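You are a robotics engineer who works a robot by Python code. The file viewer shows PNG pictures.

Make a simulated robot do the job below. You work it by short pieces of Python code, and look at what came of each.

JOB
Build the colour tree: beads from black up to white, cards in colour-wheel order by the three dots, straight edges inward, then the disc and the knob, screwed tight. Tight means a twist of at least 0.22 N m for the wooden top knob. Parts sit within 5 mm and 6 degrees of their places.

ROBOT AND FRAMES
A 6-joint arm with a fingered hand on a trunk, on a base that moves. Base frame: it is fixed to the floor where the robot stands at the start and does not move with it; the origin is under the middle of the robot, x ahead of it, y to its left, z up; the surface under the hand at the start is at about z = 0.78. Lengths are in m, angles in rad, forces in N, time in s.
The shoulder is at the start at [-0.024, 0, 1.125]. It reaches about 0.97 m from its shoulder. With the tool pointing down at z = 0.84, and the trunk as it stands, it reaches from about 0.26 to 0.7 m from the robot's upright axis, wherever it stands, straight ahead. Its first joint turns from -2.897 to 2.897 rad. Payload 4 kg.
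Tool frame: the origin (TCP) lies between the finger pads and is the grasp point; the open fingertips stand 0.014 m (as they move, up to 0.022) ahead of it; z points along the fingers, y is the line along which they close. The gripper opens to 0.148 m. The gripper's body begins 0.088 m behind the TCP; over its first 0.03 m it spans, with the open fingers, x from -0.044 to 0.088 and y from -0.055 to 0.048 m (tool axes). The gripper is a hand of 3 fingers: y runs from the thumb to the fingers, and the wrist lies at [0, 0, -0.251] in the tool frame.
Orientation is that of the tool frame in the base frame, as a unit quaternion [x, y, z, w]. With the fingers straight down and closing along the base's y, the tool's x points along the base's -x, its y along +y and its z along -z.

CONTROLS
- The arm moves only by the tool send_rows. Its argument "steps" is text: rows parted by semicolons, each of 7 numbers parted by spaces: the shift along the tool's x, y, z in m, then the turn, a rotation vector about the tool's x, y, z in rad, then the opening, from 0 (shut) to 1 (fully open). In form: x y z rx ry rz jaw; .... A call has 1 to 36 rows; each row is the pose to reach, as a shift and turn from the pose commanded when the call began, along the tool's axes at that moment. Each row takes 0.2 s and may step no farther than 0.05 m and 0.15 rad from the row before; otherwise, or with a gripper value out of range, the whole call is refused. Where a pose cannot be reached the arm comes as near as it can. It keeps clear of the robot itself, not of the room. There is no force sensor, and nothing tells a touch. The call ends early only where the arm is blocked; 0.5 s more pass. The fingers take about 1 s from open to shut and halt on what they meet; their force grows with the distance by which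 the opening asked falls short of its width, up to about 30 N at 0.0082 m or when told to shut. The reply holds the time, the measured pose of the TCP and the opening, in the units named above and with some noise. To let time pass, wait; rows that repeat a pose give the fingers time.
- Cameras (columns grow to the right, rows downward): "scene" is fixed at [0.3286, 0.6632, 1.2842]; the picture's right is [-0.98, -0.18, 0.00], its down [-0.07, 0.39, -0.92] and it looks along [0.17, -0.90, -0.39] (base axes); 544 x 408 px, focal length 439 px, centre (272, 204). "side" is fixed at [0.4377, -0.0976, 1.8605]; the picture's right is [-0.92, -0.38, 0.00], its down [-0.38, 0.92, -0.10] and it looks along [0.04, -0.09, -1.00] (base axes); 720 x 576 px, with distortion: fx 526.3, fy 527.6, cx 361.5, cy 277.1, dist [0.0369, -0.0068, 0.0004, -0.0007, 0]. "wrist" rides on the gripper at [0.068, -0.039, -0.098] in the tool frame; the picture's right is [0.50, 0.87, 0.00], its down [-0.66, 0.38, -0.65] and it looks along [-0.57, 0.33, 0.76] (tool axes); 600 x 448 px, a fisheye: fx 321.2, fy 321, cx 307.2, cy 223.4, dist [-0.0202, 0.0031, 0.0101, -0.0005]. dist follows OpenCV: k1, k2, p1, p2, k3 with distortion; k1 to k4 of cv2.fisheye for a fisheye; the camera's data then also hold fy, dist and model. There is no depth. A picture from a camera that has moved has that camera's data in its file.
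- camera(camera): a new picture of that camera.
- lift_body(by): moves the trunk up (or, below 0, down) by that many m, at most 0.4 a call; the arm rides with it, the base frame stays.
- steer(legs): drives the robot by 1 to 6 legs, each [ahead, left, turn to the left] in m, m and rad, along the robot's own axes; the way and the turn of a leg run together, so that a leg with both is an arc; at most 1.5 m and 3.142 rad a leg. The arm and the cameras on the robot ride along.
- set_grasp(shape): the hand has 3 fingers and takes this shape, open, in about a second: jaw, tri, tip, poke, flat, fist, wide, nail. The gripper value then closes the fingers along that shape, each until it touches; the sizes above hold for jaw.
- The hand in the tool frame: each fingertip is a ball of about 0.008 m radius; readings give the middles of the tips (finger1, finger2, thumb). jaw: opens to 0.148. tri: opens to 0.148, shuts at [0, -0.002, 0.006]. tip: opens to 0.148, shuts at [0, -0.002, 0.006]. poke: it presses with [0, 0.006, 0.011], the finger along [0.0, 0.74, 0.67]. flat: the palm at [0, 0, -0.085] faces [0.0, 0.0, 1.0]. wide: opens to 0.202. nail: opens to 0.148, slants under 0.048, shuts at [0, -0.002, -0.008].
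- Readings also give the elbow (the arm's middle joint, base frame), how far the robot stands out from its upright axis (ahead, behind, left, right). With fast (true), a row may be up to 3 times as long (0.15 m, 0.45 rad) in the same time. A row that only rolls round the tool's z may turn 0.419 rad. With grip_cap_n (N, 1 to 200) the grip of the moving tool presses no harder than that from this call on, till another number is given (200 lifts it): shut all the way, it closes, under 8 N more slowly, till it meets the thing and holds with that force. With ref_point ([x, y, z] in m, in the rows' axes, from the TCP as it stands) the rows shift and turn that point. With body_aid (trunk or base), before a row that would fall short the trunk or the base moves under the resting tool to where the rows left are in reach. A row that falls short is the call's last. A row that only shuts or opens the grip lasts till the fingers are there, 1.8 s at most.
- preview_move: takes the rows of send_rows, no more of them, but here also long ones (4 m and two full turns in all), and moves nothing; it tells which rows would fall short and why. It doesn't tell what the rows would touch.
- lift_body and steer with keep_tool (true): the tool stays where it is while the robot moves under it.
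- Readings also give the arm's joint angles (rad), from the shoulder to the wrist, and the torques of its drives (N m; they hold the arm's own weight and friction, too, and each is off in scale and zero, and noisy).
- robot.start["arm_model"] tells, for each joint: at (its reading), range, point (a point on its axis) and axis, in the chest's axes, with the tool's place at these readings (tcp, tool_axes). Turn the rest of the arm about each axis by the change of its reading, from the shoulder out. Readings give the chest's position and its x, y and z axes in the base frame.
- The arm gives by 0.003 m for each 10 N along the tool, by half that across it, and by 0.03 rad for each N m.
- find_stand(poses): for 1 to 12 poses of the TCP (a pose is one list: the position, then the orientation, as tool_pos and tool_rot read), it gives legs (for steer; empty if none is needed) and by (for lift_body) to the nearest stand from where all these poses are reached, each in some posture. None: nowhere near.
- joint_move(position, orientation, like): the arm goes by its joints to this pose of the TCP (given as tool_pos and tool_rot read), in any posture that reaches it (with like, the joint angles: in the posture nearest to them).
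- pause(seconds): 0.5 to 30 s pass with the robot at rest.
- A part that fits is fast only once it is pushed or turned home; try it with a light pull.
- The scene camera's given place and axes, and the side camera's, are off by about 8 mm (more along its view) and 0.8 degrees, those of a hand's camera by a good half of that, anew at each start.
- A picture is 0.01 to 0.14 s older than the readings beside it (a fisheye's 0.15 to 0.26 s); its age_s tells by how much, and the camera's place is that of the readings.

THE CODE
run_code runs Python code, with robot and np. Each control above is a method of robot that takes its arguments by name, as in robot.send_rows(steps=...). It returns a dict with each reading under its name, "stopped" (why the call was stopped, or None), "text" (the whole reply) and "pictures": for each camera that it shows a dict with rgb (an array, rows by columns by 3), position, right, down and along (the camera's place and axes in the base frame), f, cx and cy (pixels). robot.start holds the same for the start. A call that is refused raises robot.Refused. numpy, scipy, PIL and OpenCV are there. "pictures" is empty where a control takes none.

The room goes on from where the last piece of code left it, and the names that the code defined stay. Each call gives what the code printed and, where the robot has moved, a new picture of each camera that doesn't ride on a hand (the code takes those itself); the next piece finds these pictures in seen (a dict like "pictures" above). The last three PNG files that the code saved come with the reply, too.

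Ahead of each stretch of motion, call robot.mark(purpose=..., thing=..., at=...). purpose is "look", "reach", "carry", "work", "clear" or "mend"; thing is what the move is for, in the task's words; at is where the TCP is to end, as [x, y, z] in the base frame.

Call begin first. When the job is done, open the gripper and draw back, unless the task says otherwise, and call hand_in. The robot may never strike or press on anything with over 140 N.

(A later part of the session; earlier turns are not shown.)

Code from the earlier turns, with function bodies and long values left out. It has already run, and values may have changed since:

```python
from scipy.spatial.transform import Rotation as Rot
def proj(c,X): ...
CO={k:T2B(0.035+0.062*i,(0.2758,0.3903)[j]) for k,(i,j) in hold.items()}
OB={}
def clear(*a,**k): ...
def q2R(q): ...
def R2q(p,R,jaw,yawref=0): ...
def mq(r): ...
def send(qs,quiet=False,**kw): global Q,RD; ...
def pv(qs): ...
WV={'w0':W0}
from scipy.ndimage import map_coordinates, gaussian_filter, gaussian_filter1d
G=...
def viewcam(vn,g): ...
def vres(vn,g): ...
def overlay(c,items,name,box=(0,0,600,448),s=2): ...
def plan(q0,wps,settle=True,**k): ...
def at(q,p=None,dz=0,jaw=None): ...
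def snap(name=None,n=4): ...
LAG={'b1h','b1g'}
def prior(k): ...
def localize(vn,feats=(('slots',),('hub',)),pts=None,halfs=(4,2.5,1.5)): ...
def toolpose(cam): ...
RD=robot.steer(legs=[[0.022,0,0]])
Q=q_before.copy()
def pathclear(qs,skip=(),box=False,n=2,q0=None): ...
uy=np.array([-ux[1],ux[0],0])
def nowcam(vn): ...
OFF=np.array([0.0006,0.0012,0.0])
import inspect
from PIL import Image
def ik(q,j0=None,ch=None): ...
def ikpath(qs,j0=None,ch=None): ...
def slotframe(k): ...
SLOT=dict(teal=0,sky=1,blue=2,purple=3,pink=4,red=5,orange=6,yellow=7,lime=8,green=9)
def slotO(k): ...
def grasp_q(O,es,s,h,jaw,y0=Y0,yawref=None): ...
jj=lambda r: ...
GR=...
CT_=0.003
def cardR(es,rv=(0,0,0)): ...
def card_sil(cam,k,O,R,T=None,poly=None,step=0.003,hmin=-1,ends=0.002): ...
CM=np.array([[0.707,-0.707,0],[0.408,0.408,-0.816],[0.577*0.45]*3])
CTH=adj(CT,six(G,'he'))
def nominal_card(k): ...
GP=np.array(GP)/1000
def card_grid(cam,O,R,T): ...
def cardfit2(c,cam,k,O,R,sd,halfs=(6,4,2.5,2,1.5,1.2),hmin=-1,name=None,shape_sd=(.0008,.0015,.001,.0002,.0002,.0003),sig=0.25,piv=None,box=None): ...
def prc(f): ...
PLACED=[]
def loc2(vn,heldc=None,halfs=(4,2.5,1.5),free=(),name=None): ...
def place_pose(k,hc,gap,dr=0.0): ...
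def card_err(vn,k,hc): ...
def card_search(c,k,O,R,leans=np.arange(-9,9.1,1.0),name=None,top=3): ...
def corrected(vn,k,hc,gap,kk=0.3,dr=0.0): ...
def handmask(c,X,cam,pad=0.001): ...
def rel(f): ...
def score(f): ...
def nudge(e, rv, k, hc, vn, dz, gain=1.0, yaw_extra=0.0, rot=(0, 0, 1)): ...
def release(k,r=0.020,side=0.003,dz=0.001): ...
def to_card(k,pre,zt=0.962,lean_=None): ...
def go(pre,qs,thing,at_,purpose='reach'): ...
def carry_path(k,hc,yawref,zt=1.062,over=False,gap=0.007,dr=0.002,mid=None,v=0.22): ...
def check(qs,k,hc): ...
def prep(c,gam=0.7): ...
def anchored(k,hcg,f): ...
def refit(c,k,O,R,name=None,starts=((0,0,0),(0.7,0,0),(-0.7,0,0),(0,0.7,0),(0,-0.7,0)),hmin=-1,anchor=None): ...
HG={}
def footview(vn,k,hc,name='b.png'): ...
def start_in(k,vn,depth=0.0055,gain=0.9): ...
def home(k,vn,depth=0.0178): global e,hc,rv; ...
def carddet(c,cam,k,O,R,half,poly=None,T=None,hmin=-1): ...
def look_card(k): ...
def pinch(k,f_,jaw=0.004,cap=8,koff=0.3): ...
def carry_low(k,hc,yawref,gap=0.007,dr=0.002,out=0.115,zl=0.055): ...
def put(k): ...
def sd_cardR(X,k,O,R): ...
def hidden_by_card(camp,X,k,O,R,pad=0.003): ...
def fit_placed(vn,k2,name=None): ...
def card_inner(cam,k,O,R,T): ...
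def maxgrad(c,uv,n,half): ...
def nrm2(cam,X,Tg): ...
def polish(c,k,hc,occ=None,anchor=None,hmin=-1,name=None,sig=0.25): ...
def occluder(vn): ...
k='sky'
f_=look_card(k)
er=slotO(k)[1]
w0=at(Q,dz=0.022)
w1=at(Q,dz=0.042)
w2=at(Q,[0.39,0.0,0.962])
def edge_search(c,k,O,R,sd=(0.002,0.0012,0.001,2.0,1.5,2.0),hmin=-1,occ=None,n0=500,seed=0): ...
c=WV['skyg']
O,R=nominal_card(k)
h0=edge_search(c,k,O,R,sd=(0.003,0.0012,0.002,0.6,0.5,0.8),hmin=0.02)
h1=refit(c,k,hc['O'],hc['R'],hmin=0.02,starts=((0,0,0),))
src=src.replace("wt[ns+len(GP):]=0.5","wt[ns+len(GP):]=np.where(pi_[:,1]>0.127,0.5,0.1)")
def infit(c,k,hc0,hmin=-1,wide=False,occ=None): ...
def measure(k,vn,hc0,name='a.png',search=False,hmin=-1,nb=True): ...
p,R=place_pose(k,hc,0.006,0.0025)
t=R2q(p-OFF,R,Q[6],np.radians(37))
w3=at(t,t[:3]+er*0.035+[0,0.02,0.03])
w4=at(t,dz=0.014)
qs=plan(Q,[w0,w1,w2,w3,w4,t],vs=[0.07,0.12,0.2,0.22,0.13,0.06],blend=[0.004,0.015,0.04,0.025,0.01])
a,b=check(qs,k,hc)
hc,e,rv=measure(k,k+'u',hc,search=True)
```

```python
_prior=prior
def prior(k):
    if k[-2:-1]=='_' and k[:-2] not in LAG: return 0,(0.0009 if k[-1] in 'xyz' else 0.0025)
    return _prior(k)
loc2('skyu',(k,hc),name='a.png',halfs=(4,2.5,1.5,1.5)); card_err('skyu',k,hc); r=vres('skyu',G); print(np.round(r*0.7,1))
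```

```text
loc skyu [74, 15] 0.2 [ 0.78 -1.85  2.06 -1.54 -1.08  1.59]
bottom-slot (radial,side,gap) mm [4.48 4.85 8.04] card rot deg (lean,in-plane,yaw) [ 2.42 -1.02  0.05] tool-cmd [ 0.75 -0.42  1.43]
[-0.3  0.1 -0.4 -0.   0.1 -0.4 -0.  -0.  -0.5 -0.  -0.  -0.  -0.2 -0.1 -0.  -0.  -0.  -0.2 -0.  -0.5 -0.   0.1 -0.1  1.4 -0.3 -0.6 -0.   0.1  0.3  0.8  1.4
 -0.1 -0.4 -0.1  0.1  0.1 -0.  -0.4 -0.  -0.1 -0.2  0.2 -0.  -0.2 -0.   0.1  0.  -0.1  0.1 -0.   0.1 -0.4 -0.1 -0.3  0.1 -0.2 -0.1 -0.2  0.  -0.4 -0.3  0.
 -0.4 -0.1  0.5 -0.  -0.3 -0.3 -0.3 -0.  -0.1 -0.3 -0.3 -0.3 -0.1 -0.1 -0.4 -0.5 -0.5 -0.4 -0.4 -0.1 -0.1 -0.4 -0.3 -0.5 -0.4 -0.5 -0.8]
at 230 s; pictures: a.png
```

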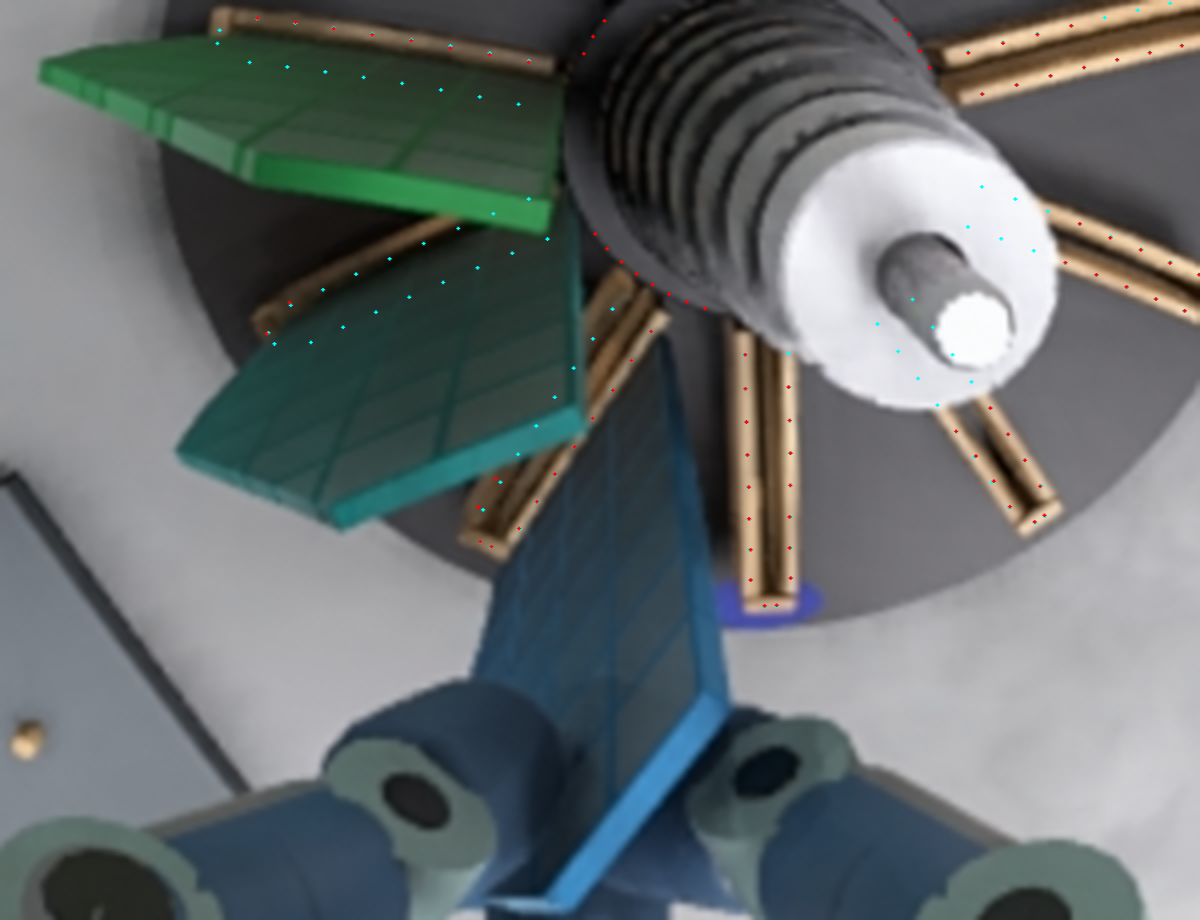

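```python
def prior(k):
    if k[-2:-1]=='_' and k[:-2] not in LAG: return 0,((0.0005 if k[-1]=='z' else 0.0008) if k[-1] in 'xyz' else 0.002)
    return _prior(k)
s2=inspect.getsource(loc2).replace("            obs.append((f,i[~hid]","            hid|=(f[0]=='hub')&(i%3>0)\n            obs.append((f,i[~hid]").replace("cs=[(k2,slotO(k2)[0],cardR(slotO(k2)[1])) for k2 in PLACED]","cs=[(k2,*TP[k2]) for k2 in PLACED]"); LOC2SRC=s2; exec(s2)
loc2('skyu',(k,hc)); e,rv=card_err('skyu',k,hc)
t=corrected(k+'u',k,hc,0.0025,kk=0.3); print(((t-Q)[:3]*1000).round(1),np.degrees((t-Q)[3:6]).round(1),clear(at(t,dz=-0.0195)[:3]+OFF,q2R(t),0.0095),ik(at(t,dz=-0.02))[0])
send(plan(Q,[t],v=0.03,w=0.2))
hc,e,rv=measure(k,k+'v',hc,nb=False)
```

```text
loc skyu [71, 5] 0.35 [ 0.67 -1.76  0.81 -0.96 -1.    1.37]
bottom-slot (radial,side,gap) mm [4.52 5.09 6.83] card rot deg (lean,in-plane,yaw) [ 2.45 -1.03  0.04] tool-cmd [ 0.64 -0.27  0.22]
[-1.8 -2.1 -4.3] [-0.  -2.6 -0.6] [(7.4, 'T_teal', 'th'), (16.1, 'stack', 'f1'), (22.9, 'rod', 'f1')] [ 0.4788  0.243   0.      2.396   0.0532  0.339  -2.7465]
t=230.4 pos=[ 0.3393 -0.2821  0.9267] yaw=37.2 tilt=[-3.6 -1.2] err_mm=[-0.8  1.   0.3] w=0.0 stop=None
   tips [[0.0047, 0.0051, 0.006], [-0.0069, 0.0052, 0.0052], [0.0002, -0.0086, 0.0069]] j [0.471, 0.183, 0.0, 2.393, 0.03, 0.4, -2.714] tq [0.84, -12.22, -0.99, -4.7, 0.07, 0.0, 0.19]
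loc skyv [69, 6] 0.17 [ 0.53 -0.56  0.2  -0.36 -0.6  -0.79]
shift mm [-0.69 -0.06  1.41] rot deg [ 3.83 -1.41 -0.3 ] shape [ 0.  -0.   0.   0.1 -0.1 -0. ] bottom [ -2.     4.7  113.32] +- [0.21 0.12 0.45] res 0.2 (54, 96, 0)
bottom-slot (radial,side,gap) mm [-0.01  1.25  2.54] card rot deg (lean,in-plane,yaw) [ 0.19 -0.16  0.09] tool-cmd [ 0.07  0.82 -0.04]
shift mm [-0.71 -0.16  1.3 ] rot deg [ 3.86 -1.32 -0.5 ] shape [ 0.  -0.   0.   0.  -0.1 -0. ] bottom [ -1.84   4.66 113.43] +- [0.21 0.12 0.51] res 0.25 (63, 128, 0)
bottom-slot (radial,side,gap) mm [-0.17  1.21  2.44] card rot deg (lean,in-plane,yaw) [ 0.23 -0.08 -0.11] tool-cmd [ 0.07  0.82 -0.04]
bottom-slot (radial,side,gap) mm [-0.09  1.23  2.49] card rot deg (lean,in-plane,yaw) [ 0.21 -0.12 -0.01] tool-cmd [ 0.07  0.82 -0.04]
at 230 s; pictures: scene, side, a.png, b.png
```

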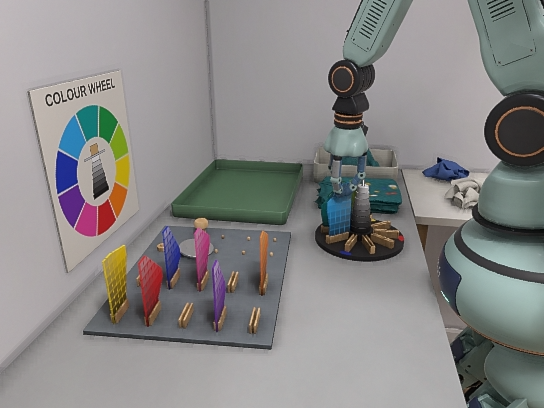

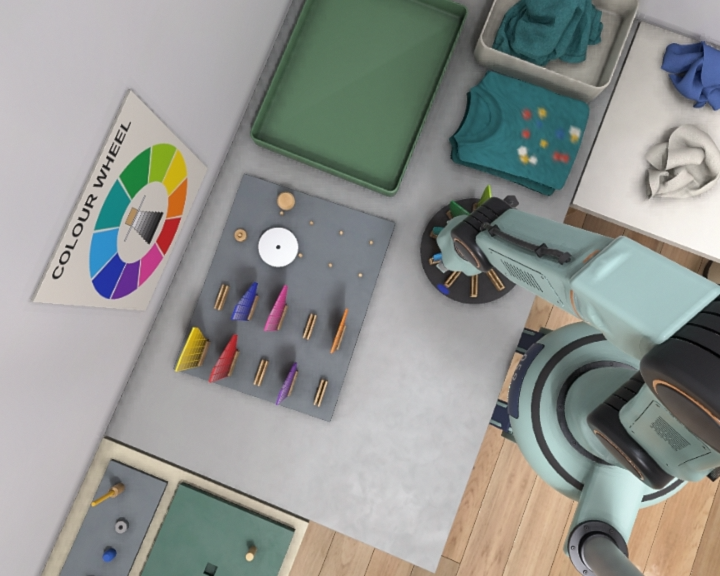

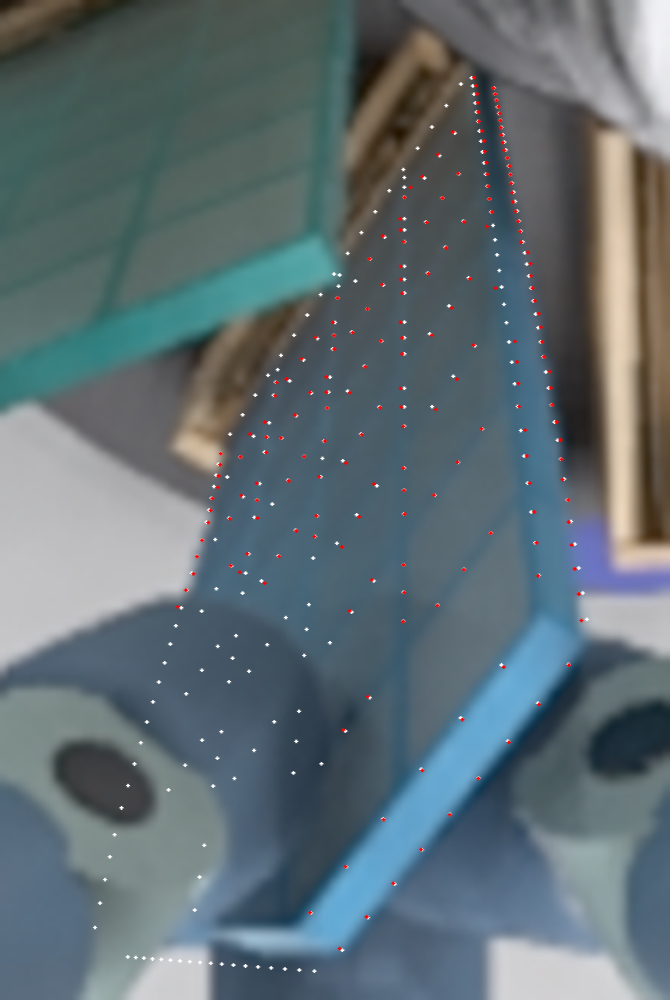

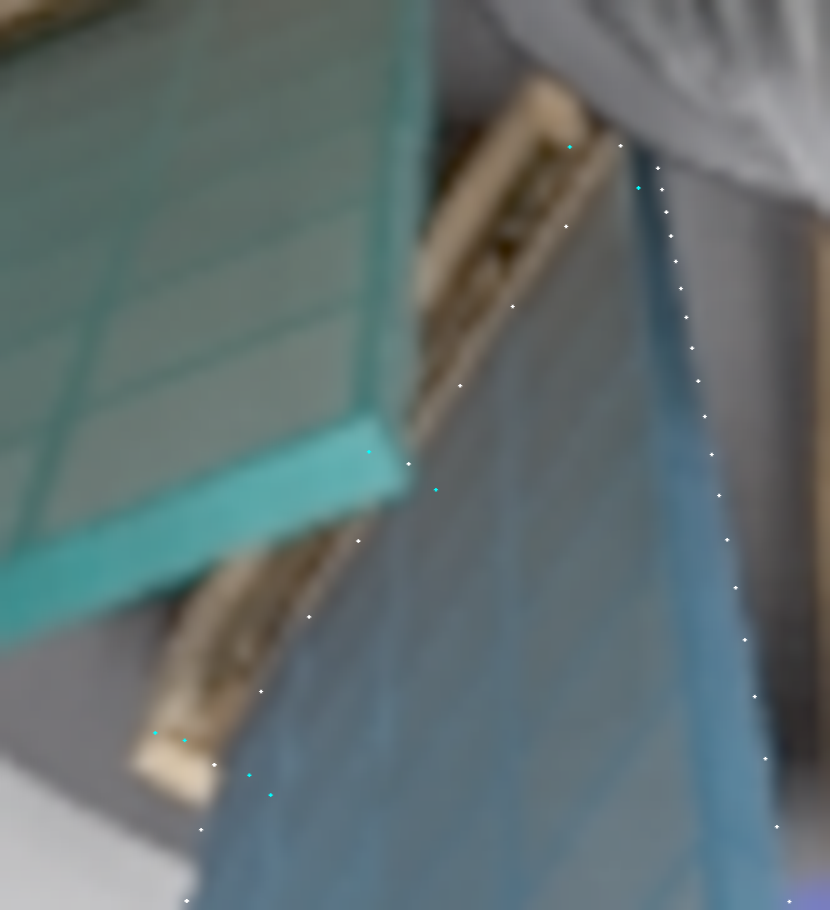

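```python
def insert(k,vn):
    global hc,e,rv
    h0=hc; start_in(k,vn,gain=1.0)
    hc,e,rv=measure(k,k+'w',hc,hmin=0.008,nb=False)
    mv=np.linalg.norm(hc['O']-h0['O']); ez=RD['tool_pos'][2]-Q[2]; print('moved in hand',round(mv*1000,1),'z err',round(ez*1000,1))
    if e[2]>-0.0035 or mv>0.0022 or abs(e[1])>0.0012 or ez>0.0025: raise RuntimeError('look first')
    a=nudge(e,rv,k,hc,k+'w',0.0176+e[2],gain=0.6,rot=(0,0,0)); send(plan(Q,[a],v=0.03))
    c=prep(snap(k+'z',n=8)); loc2(k+'z',(k,hc)); hc=polish(c,k,hc,occluder(k+'z'),HG[k],hmin=0.019,name='a.png'); prc(hc); e,rv=card_err(k+'z',k,hc)
insert(k,k+'v')
```

```text
t=231.8 pos=[ 0.3412 -0.2831  0.92  ] yaw=37.1 tilt=[-3.7 -1.2] err_mm=[0.3 0.9 1.6] w=0.0 stop=None
   tips [[0.0047, 0.0051, 0.006], [-0.0069, 0.0052, 0.0052], [0.0002, -0.0086, 0.0069]] j [0.471, 0.204, 0.0, 2.391, 0.03, 0.382, -2.714] tq [1.38, -12.31, -0.56, -4.6, 0.16, -0.11, 0.09]
loc skyw [70, 4] 0.19 [-0.14 -0.87  0.26 -0.54  0.53  0.2 ]
shift mm [-0.69 -0.07  1.39] rot deg [ 3.93 -1.75 -0.43] shape [-0.   0.   0.   0.1 -0.1 -0. ] bottom [ -2.66   4.89 113.3 ] +- [0.2  0.12 0.45] res 0.19 (52, 88, 0)
bottom-slot (radial,side,gap) mm [-0.07 -0.04 -3.82] card rot deg (lean,in-plane,yaw) [ 0.31 -0.37 -0.07] tool-cmd [-0.2   0.27  1.6 ]
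shift mm [-0.64 -0.15  1.3 ] rot deg [ 3.93 -1.57 -0.58] shape [-0.   0.   0.   0.  -0.1  0. ] bottom [ -2.38   4.81 113.4 ] +- [0.22 0.12 0.51] res 0.27 (58, 118, 0)
bottom-slot (radial,side,gap) mm [-0.35 -0.12 -3.91] card rot deg (lean,in-plane,yaw) [ 0.31 -0.2  -0.22] tool-cmd [-0.2   0.27  1.6 ]
bottom-slot (radial,side,gap) mm [-0.21 -0.08 -3.86] card rot deg (lean,in-plane,yaw) [ 0.31 -0.29 -0.14] tool-cmd [-0.2   0.27  1.6 ]
moved in hand 0.7 z err 1.6
t=232.8 pos=[ 0.341  -0.2824  0.9061] yaw=37.1 tilt=[-3.8 -1.3] err_mm=[-0.   1.5  1.4] w=0.0007 stop=None
   tips [[0.0044, 0.0042, 0.0061], [-0.0058, 0.0047, 0.0052], [0.0002, -0.0098, 0.0063]] j [0.468, 0.243, 0.0, 2.395, 0.031, 0.339, -2.712] tq [0.91, -11.19, -0.61, -3.41, 0.18, -0.1, 0.05]
loc skyz [60, 4] 0.18 [ 0.01 -1.63  0.08 -1.66  0.14  0.25]
shift mm [-0.28  0.26  1.79] rot deg [ 3.95 -1.93 -0.58] shape [ 0.  -0.   0.   0.1 -0.   0. ] bottom [ -3.42   5.25 112.89] +- [0.25 0.14 0.52] res 0.27 (47, 95, 0)
bottom-slot (radial,side,gap) mm [  0.55  -0.09 -17.58] card rot deg (lean,in-plane,yaw) [ 0.14 -0.59 -0.22] tool-cmd [-0.41 -0.03  1.2 ]
at 233 s; pictures: scene, side, b.png, a.png
```

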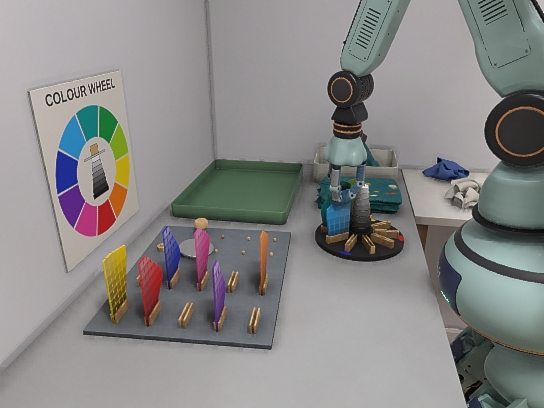

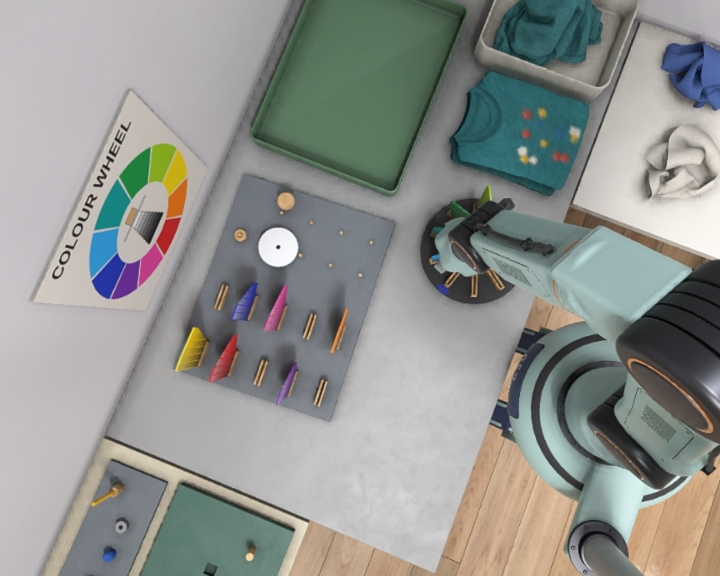

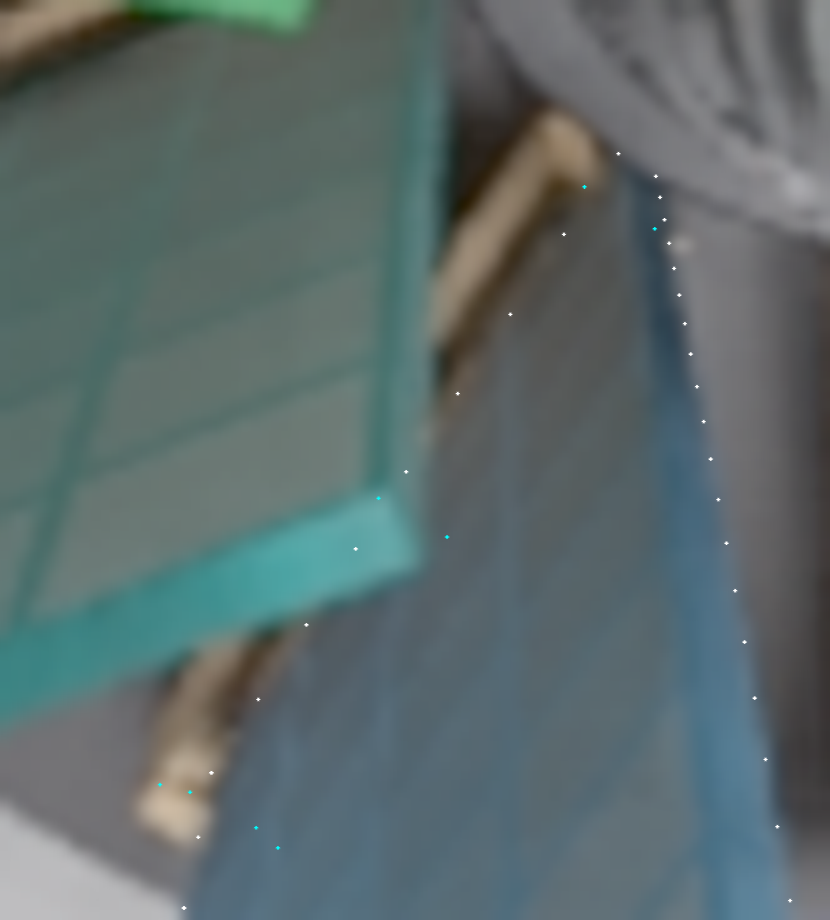

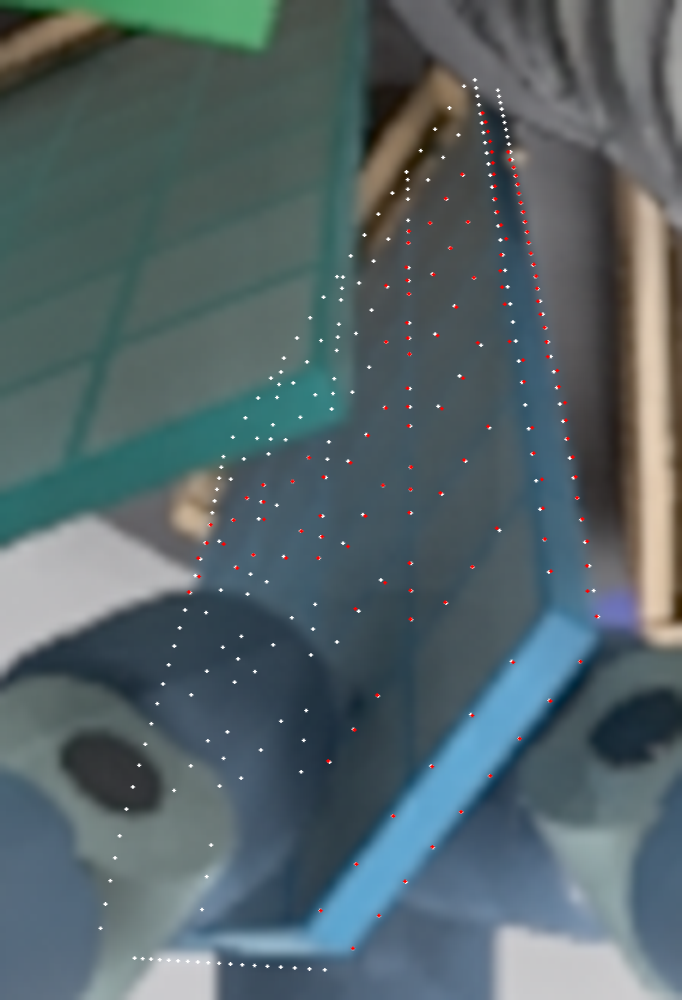

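```python
pre=release('sky',r=0.019,side=0.003,dz=0.002); up=at(pre[-1],dz=0.968-pre[-1][2]); qs=plan(pre[-1],[up],v=0.14,settle=False)
print(pathclear(qs,q0=pre[-1]))
send(np.vstack([pre,qs])); r0=dict(RD); b0=np.array(r0['robot x, y, heading']); m0=mq(r0); Q0_=Q.copy()
robot.mark(purpose='reach',thing='blue card',at=[0.67,-0.037,0.912])
RD=robot.steer(legs=[[0.0,0.075,0.0]]); print(RD['text'])
b1=np.array(RD['robot x, y, heading']); print(b1-b0, mq(RD)-m0)
```

```text
[(1.9, 'T_sky', 'f1'), (5.0, 'T_teal', 'th')]
t=234.4 pos=[ 0.3399 -0.2811  0.9683] yaw=37.1 tilt=[-3.8 -1.3] err_mm=[0.7 0.4 0.3] w=0.0218 stop=None
   tips [[0.0159, 0.0092, 0.0064], [-0.0159, 0.011, 0.0068], [0.0003, -0.0192, 0.0056]] j [0.476, 0.075, 0.0, 2.365, 0.023, 0.538, -2.71] tq [1.09, -10.14, -0.5, -5.72, 0.07, 0.09, 0.12]
time: 235.6
tool_pos: [0.3401, -0.2022, 0.9694]
tool_rot: [-0.318, 0.947, -0.035, -0.001]
grip_width: 0.0218
shape: jaw
fingertips: [[0.0159, 0.0089, 0.0057], [-0.0159, 0.011, 0.0068], [0.0003, -0.0192, 0.0056]]
joint angles: [0.475, 0.075, 0.0, 2.365, 0.021, 0.536, -2.707]
joint torques: [0.96, -10.53, -0.74, -5.08, 0.04, -0.09, 0.14]
elbow: [0.1459, -0.073, 1.4844]
trunk travel left (down, up): [-0.275, 0.042]
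robot x, y, heading: [0.0629, -0.0459, 0.001]
stands out: [0.333, 0.278, 0.358, 0.26]
chest position: [0.0078, -0.0402, 1.1281]
chest axes: [[0.9912, -0.0003, -0.1322], [0.0, 1.0, -0.0019], [0.1322, 0.0019, 0.9912]]
[0.0025 0.0724 0.006 ] [ 0.0002  0.0789  0.0011  0.     -0.0006  0.0019  0.    ]
at 236 s; pictures: scene, side
```

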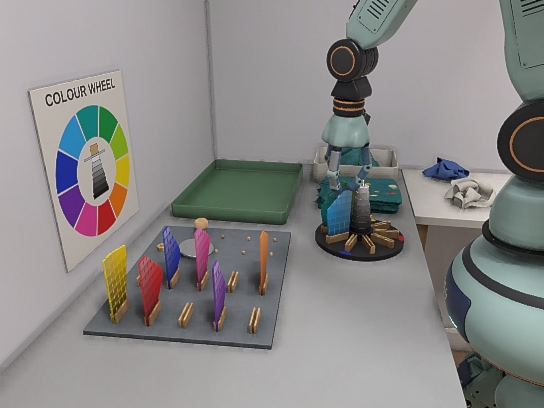

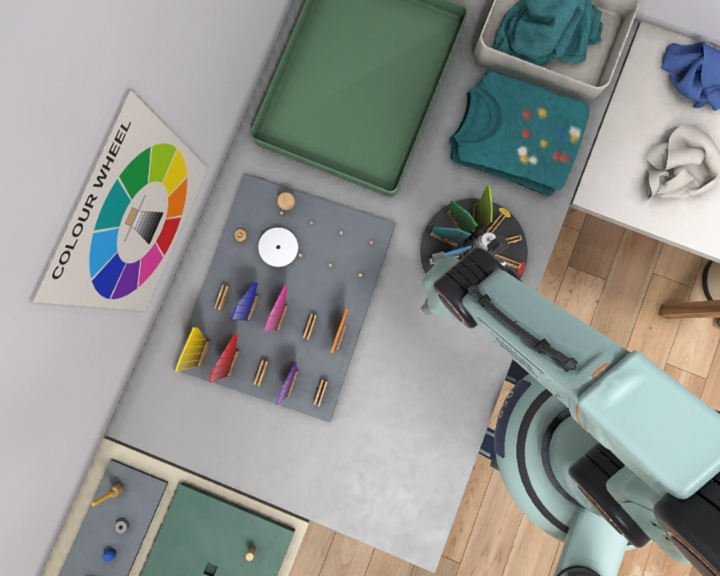

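```python
Q[:3]+=np.array([0.0,0.078,0.0]); SH=np.array([0.038,-0.0397,1.126])
def to_card2(k,q0,zt=0.962):
    off=np.array([0.0008,0.0009,-0.0008]); g=grasp_q(CO[k],-uy,*GR[k],jj(0.027),y0=-0.0045); g[:3]-=off
    hv=at(g,dz=0.016); dv=g[:2]-q0[:2]; dv/=np.linalg.norm(dv); hi=at(g,[*(g[:2]-dv*0.012),zt]); return plan(q0,[hi,hv],vs=[0.22,0.1],blend=[0.02]),g
k='blue'; qs,g=to_card2(k,Q); print(pathclear(qs),pv(qs))
send(qs)
def look_card(k):
    vn=k+'h'; c=prep(snap(vn,n=8)); cam=nowcam(vn); p,Rt=toolpose(cam); fs=[]
    h0=edge_search(c,k,Rt.T@(CO[k]-p),Rt.T@cardR(-uy),sd=(0.002,0.002,0.0012,0.4,0.3,0.6),hmin=0.02); O=p+Rt@h0['O']; R=Rt@h0['R']
    for O_,R_ in ((O,R),(CO[k],cardR(-uy))):
        fs.append(cardfit2(c,cam,k,O_,R_,[.002,.002,.0012,.008,.003,.012],halfs=(4,3.1,2,1.5,1.2),hmin=0.02,shape_sd=(.002,.003,.003,.0002,.0002,.0003),piv=(0.028,0,0)))
    f=max(fs,key=score); f=cardfit2(c,cam,k,f['O'],f['R'],[.002,.002,.0012,.008,.003,.012],halfs=(2,1.5,1.2),hmin=0.02,name='a.png',shape_sd=(.002,.003,.003,.0002,.0002,.0003),piv=(0.028,0,0))
    f['x'][:3]=cardR(-uy).T@(f['O']-CO[k]); prc(f); print([round(score(x)) for x in fs]); return f
f_=look_card(k)
```

```text
[(7.0, 'blue', 'f1'), (26.2, 'pink', 'th'), (45.9, 'orange', 'f1'), (68.5, 'T_sky', 'th')] every row is in reach
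t=239.7 pos=[ 0.6729 -0.0405  0.9261] yaw=-86.4 tilt=[-0.7  0.3] err_mm=[ 3.1 -3.2 -3.2] w=0.0362 stop=None
   tips [[0.0229, 0.0132, 0.0056], [-0.0225, 0.0142, 0.0059], [-0.0007, -0.027, 0.0059]] j [-0.009, 0.785, 0.0, 1.192, -0.014, 1.037, -0.047] tq [0.95, -23.38, -1.61, -7.5, 0.29, 0.01, 0.05]
shift mm [ 1.07 -0.43 -1.53] rot deg [-0.02 -0.   -0.08] shape [-0.2  1.2  0.  -0.1 -0.   0. ] bottom [666.49 -48.8  788.01] +- [0.37 0.19 0.85] res 0.15 (50, 94, 0)
[103, 101]
at 240 s; pictures: scene, side, a.png
```

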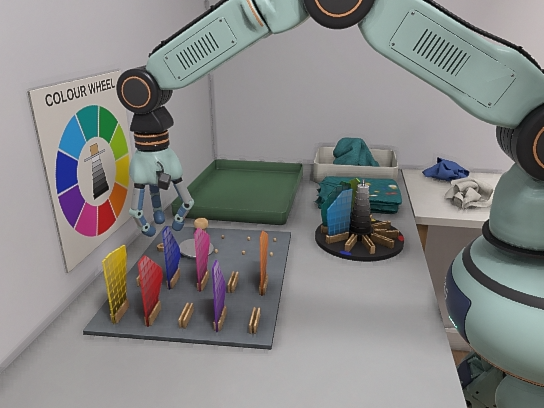

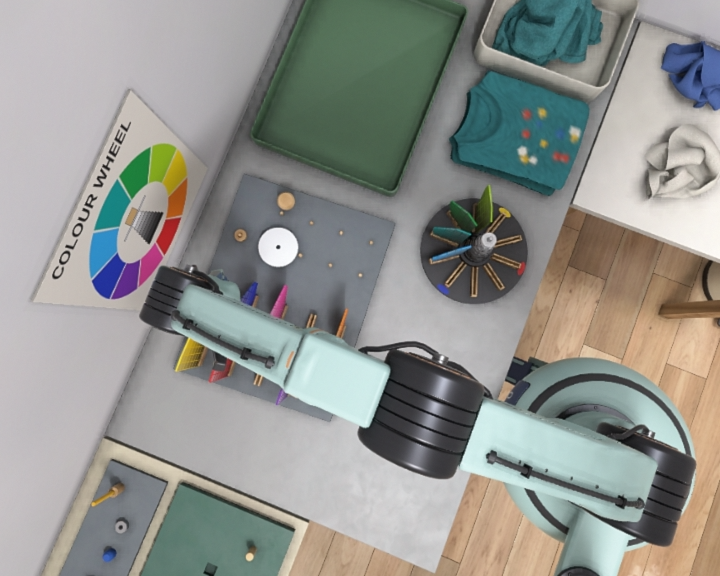

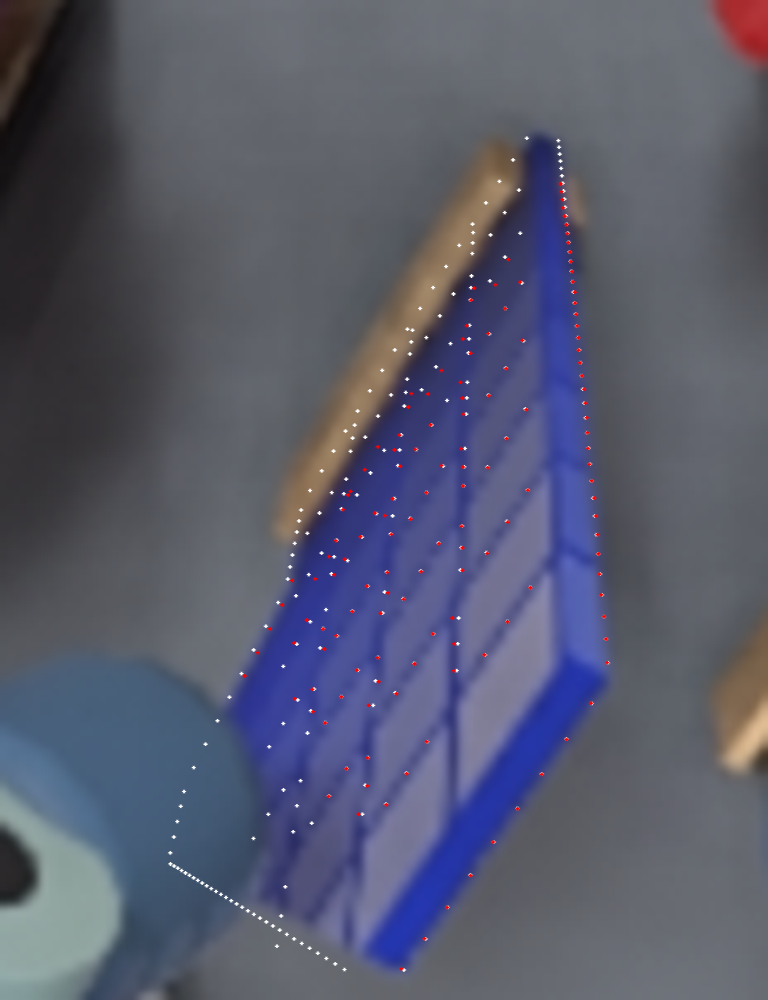

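```python
import inspect
hc=pinch(k,f_)
print(Q)
```

```text
move [ -4.    1.8 -15.9   1.7]
t=242.1 pos=[ 0.6675 -0.0378  0.9123] yaw=-86.4 tilt=[-0.7  0.3] err_mm=[ 1.6 -2.3 -1.1] w=0.002 stop=None
   tips [[0.0081, 0.0053, 0.0075], [-0.0074, 0.0039, 0.007], [-0.0003, -0.0123, 0.0064]] j [-0.01, 0.791, 0.0, 1.229, -0.014, 0.993, -0.045] tq [0.54, -22.56, -0.5, -6.89, 0.29, 0.1, 0.08]
shift mm [ 0.56 -0.17 -0.48] rot deg [ 0.09  0.8  -0.07] shape [-0.   0.2  0.   0.1 -0.   0. ] bottom [ -9.91  -2.5  123.63] +- [0.34 0.19 0.76] res 0.13 (49, 61, 0)
kinematic foot z 122.8
[ 0.6659 -0.0355  0.9134 -1.5013  0.      0.      0.004 ]
at 242 s; pictures: scene, side, b.png
```

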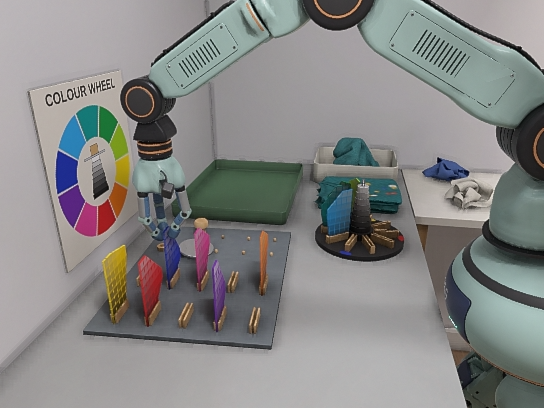

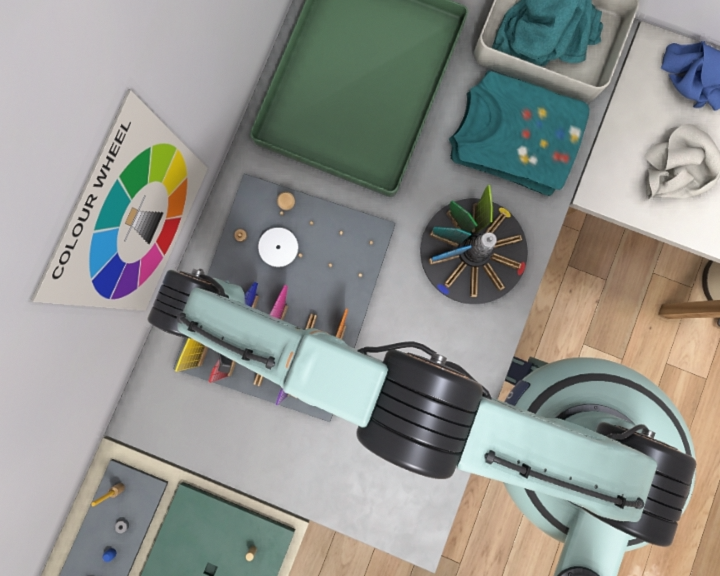

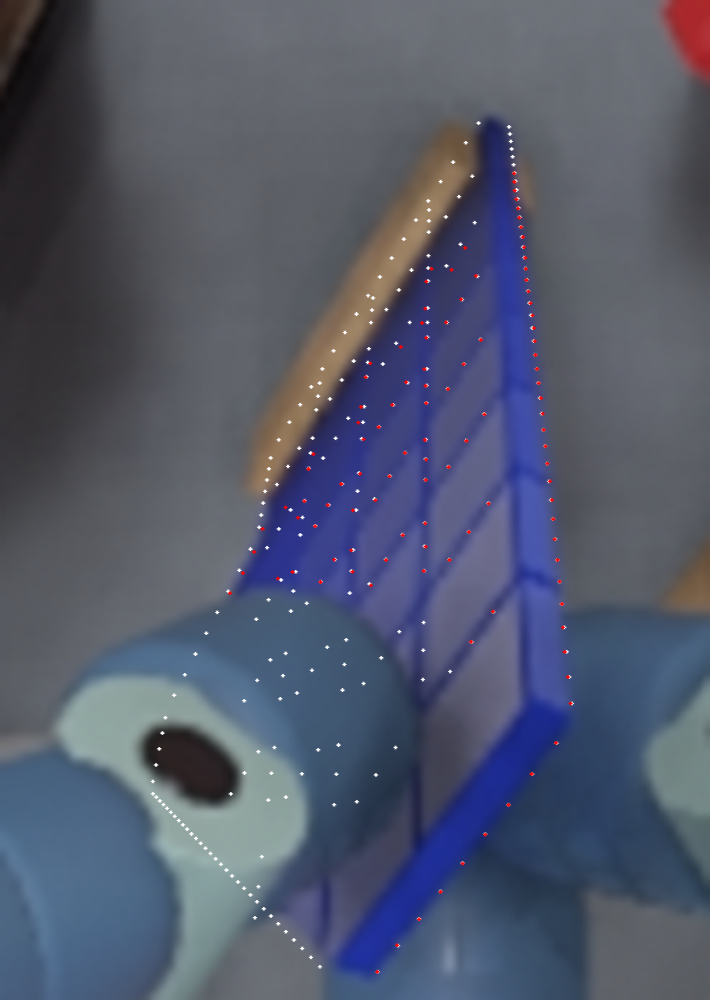

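```python
Q[:2]+=[0.001,-0.003]
for over in (False,True):
    qs,t=carry_path(k,hc,np.radians(-287.1),zt=1.062,over=over); a,b=check(qs,k,hc)
print(t, np.degrees(t[3:6]))
print({n:CO[n].round(3) for n in CO})
```

```text
34 card [(14.2, 'pink'), (17.4, 'stack'), (21.8, 'T_sky'), (28.6, 'red')] hand [(16.8, 'T_sky', 'th'), (19.5, 'rod', 'f1'), (27.7, 'pink', 'th'), (47.6, 'yellow', 'f1')] every row is in reach j4max 2.32 j6min 0.54 j7 -0.06 2.62 reach 0.651 0.362
36 card [(11.5, 'stack'), (18.9, 'T_sky'), (24.2, 'pink'), (28.6, 'red')] hand [(16.8, 'T_sky', 'th'), (19.5, 'rod', 'f1'), (27.7, 'pink', 'th'), (47.6, 'yellow', 'f1')] every row is in reach j4max 2.32 j6min 0.54 j7 -0.06 2.61 reach 0.652 0.362
[ 0.3049 -0.2732  0.9409 -5.0108  0.013  -0.0056  0.004 ] [-287.0961    0.743    -0.3219]
{'orange': array([ 0.479, -0.032,  0.79 ]), 'lime': array([ 0.541, -0.028,  0.79 ]), 'pink': array([ 0.603, -0.024,  0.79 ]), 'blue': array([ 0.665, -0.02 ,  0.79 ]), 'teal': array([ 0.727, -0.016,  0.79 ]), 'sky': array([0.471, 0.083, 0.79 ]), 'purple': array([0.533, 0.087, 0.79 ]), 'green': array([0.595, 0.091, 0.79 ]), 'red': array([0.657, 0.095, 0.79 ]), 'yellow': array([0.719, 0.099, 0.79 ])}
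at 242 s; pictures: scene, side
```

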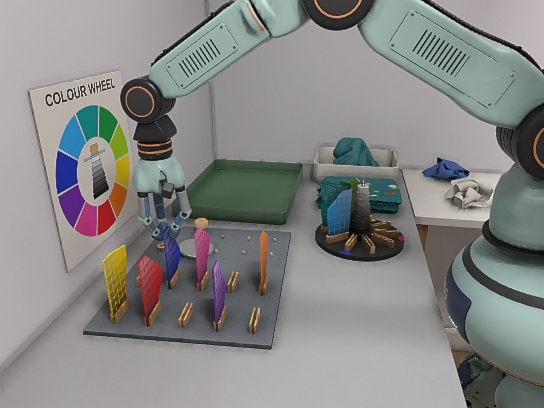

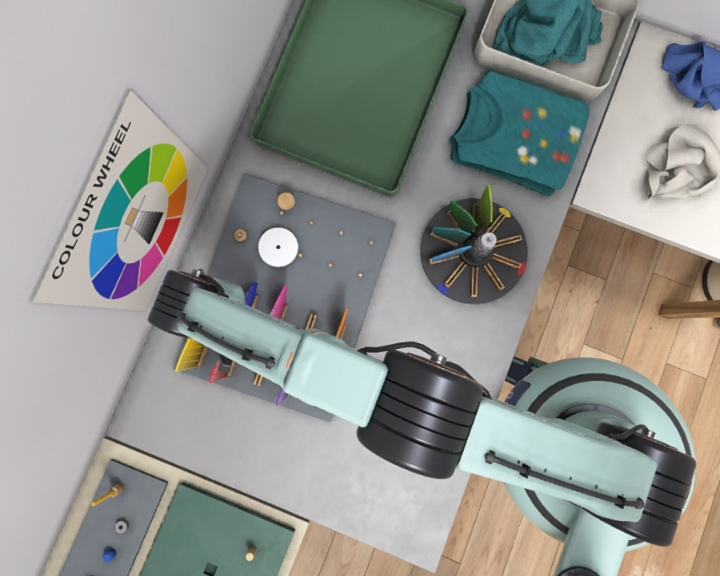

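```python
qs,t=carry_low(k,hc,np.radians(-287.1)); a,b=check(qs,k,hc)
print(np.c_[qs[:,:3].round(3),np.degrees(qs[:,3]).round(0)])
print(list(OB))
```

```text
34 card [(24.5, 'T_sky'), (26.2, 'stack'), (28.0, 'slots'), (32.9, 'pink')] hand [(16.8, 'T_sky', 'th'), (19.5, 'rod', 'f1'), (27.7, 'pink', 'th'), (47.6, 'yellow', 'f1')] every row is in reach j4max 2.32 j6min 0.54 j7 -0.21 2.62 reach 0.639 0.359
[[   0.667   -0.038    0.923  -86.   ]
 [   0.667   -0.038    0.938  -86.   ]
 [   0.666   -0.051    0.958  -86.   ]
 [   0.665   -0.089    0.964  -86.   ]
 [   0.663   -0.128    0.97   -86.   ]
 [   0.651   -0.152    0.973  -93.   ]
 [   0.637   -0.159    0.974 -101.   ]
 [   0.624   -0.162    0.974 -109.   ]
 [   0.61    -0.165    0.974 -117.   ]
 [   0.596   -0.168    0.974 -125.   ]
 [   0.582   -0.171    0.974 -133.   ]
 [   0.569   -0.174    0.974 -141.   ]
 [   0.555   -0.177    0.974 -149.   ]
 [   0.541   -0.18     0.974 -157.   ]
 [   0.527   -0.183    0.974 -165.   ]
 [   0.514   -0.187    0.974 -173.   ]
 [   0.5     -0.19     0.975 -181.   ]
 [   0.486   -0.193    0.975 -189.   ]
 [   0.472   -0.196    0.975 -197.   ]
 [   0.459   -0.199    0.975 -205.   ]
 [   0.445   -0.202    0.975 -213.   ]
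 [   0.431   -0.205    0.975 -221.   ]
 [   0.417   -0.208    0.975 -229.   ]
 [   0.404   -0.211    0.975 -237.   ]
 [   0.39    -0.214    0.975 -245.   ]
 [   0.376   -0.217    0.975 -253.   ]
 [   0.362   -0.22     0.976 -261.   ]
 [   0.349   -0.223    0.976 -269.   ]
 [   0.335   -0.227    0.975 -277.   ]
 [   0.322   -0.236    0.973 -284.   ]
 [   0.31    -0.256    0.963 -287.   ]
 [   0.305   -0.272    0.95  -287.   ]
 [   0.305   -0.273    0.941 -287.   ]
 [   0.305   -0.273    0.941 -287.   ]]
['orange', 'h_orange', 'h_lime', 'pink', 'h_pink', 'h_blue', 'h_teal', 'h_sky', 'purple', 'h_purple', 'h_green', 'red', 'h_red', 'yellow', 'h_yellow', 'peg0', 'peg1', 'peg2', 'peg3', 'peg4', 'peg5', 'peg6', 'stand', 'disc', 'knob', 'wall', 'rod', 'stack', 'T_lime', 'T_green', 'T_teal', 'T_sky']
at 242 s; pictures: scene, side
```

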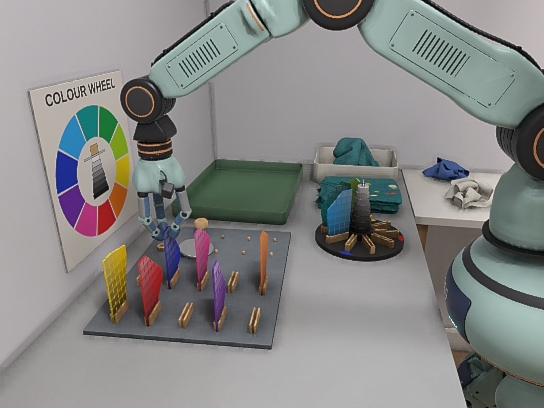

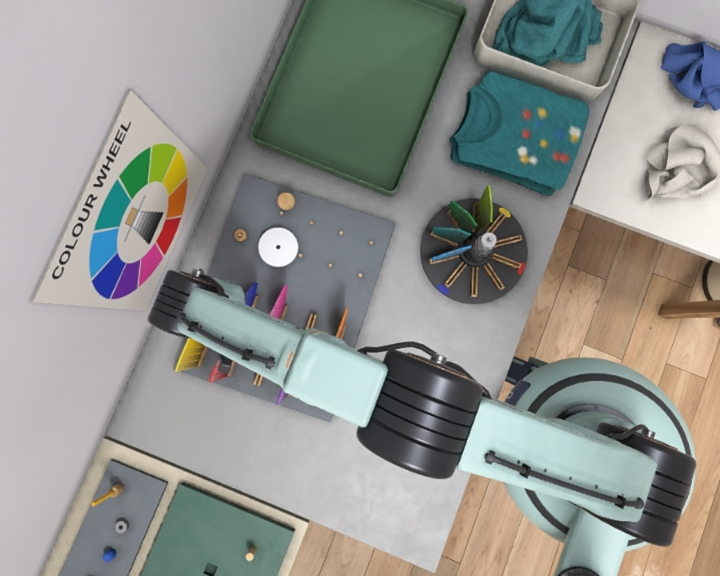

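```python
robot.mark(purpose='carry',thing='blue card',at=(t[:3]-[0,0,0.024]).round(3).tolist())
send(qs)
hc,e,rv=measure(k,k+'u',hc,search=True)
```

```text
t=249.4 pos=[ 0.3037 -0.2698  0.9419] yaw=-287.4 tilt=[ 0.3 -0.2] err_mm=[-1.2  3.4  1. ] w=0.0022 stop=None
   tips [[0.0056, 0.0045, 0.0055], [-0.006, 0.0036, 0.005], [0.0004, -0.0099, 0.006]] j [0.733, 0.197, 0.0, 2.325, 0.188, 0.531, 2.553] tq [2.03, -11.56, -0.76, -5.68, 0.24, 0.04, 0.04]
loc blueu [68, 3] 0.18 [ 0.64 -1.08 -0.67 -2.33 -1.72  1.86]
sky in slot: shift [-0.4  0.1  1.1] rot [-0.96 -0.1   0.06] 0.2 (66, 109, 0)
shift mm [0.89 0.5  0.49] rot deg [ 1.2   0.08 -0.83] shape [ 0.  -0.   0.   0.2 -0.1 -0. ] bottom [-11.75   0.29 122.5 ] +- [0.25 0.13 0.46] res 0.19 (67, 73, 7)
bottom-slot (radial,side,gap) mm [3.12 3.72 7.65] card rot deg (lean,in-plane,yaw) [ 0.98 -0.17 -0.94] tool-cmd [-0.45  2.03 -0.37]
shift mm [0.7  0.38 0.55] rot deg [ 1.21  0.14 -0.94] shape [-0.   0.   0.   0.1 -0.   0. ] bottom [-11.44   0.17 122.45] +- [0.29 0.16 0.53] res 0.24 (62, 102, 0)
bottom-slot (radial,side,gap) mm [2.81 3.6  7.7 ] card rot deg (lean,in-plane,yaw) [ 0.99 -0.11 -1.05] tool-cmd [-0.45  2.03 -0.37]
bottom-slot (radial,side,gap) mm [2.96 3.66 7.68] card rot deg (lean,in-plane,yaw) [ 0.98 -0.14 -0.99] tool-cmd [-0.45  2.03 -0.37]
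at 249 s; pictures: scene, side, a.png, b.png
```

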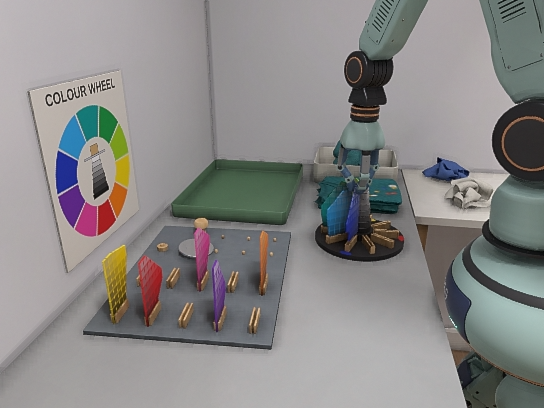

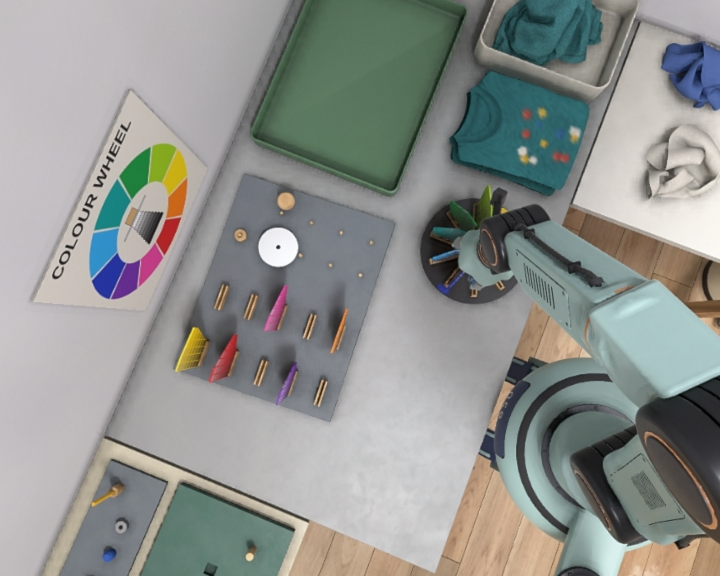

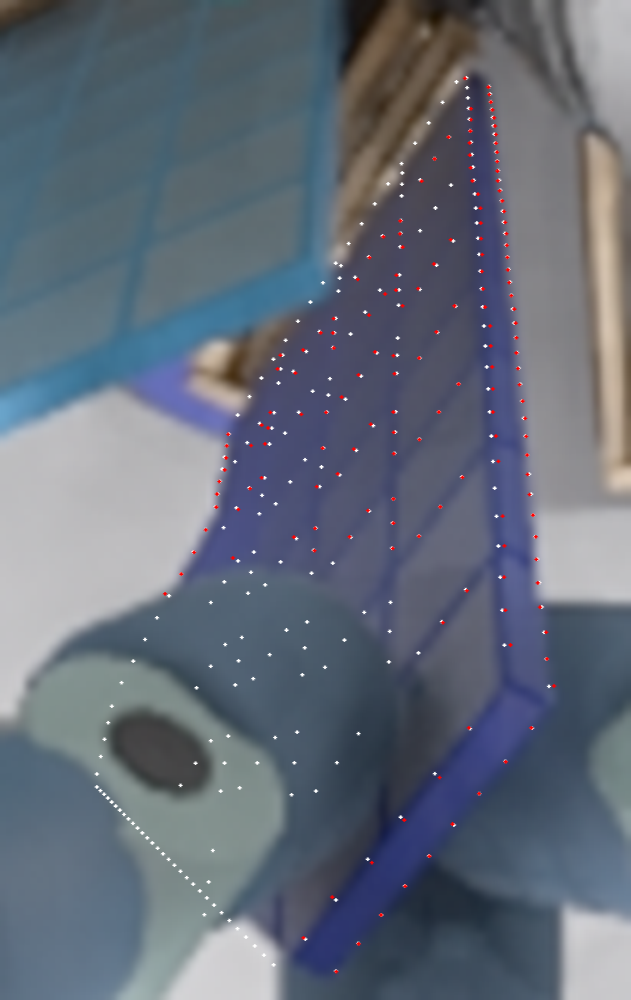

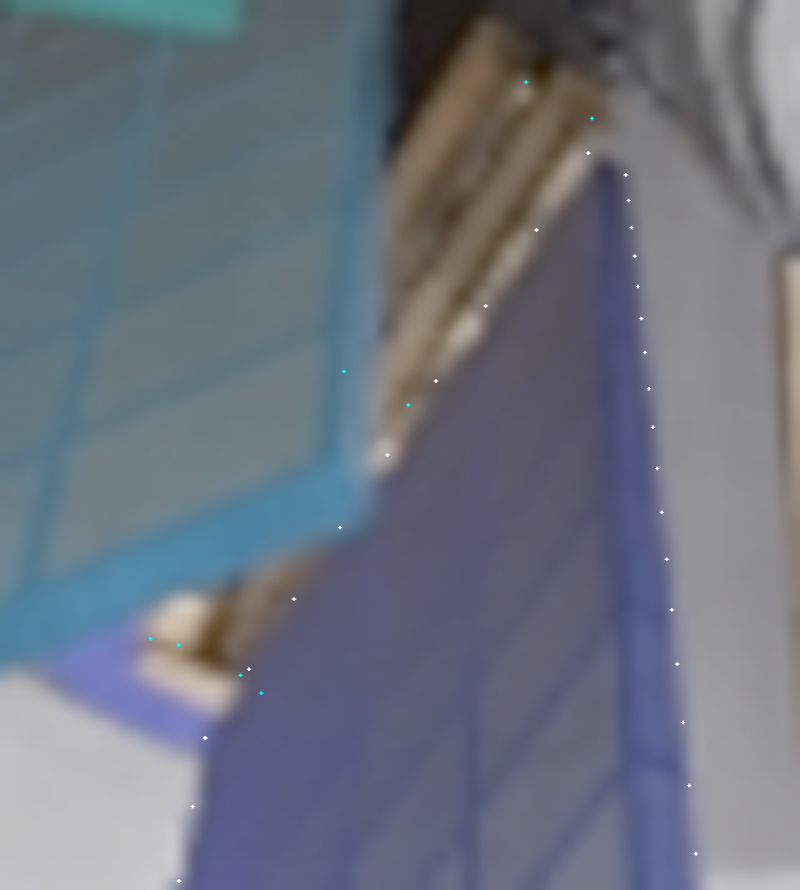

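```python
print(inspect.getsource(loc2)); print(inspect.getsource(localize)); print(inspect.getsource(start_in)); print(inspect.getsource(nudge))
from PIL import Image
c=WV['blueu']; Image.fromarray(np.clip(c['rgb'],0,255).astype(np.uint8)).resize((1200,896),Image.LANCZOS).save('c.png')
```

```text
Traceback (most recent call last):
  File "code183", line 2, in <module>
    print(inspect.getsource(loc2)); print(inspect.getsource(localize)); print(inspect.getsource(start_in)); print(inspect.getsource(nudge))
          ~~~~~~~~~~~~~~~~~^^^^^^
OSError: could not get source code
at 249 s; pictures: none, as the robot has not moved
```

```python
from PIL import Image
def slotpts():
    S=[]
    for j in range(10):
        O,er,n=slotframe(j); S+=[O+er*r+n*s for r in np.linspace(0.036,0.09,6) for s in(-0.0028,0.0028)]
    return np.array(S)
def treeview(vn,name='c.png',box=(120,0,480,270),s=3.5):
    c=WV[vn]; cam=viewcam(vn,G)
    overlay({'rgb':(255*(c['rgbf']/255)**0.6).astype(np.uint8)},[(proj(cam,slotpts()),(0,255,255)),(proj(cam,[[G['tx'],G['ty'],G['zrod']]]),(255,0,0))],name,box,s)
treeview('blueu',box=(0,0,600,448),s=2.2)
```

```text
at 249 s; pictures: c.png
```

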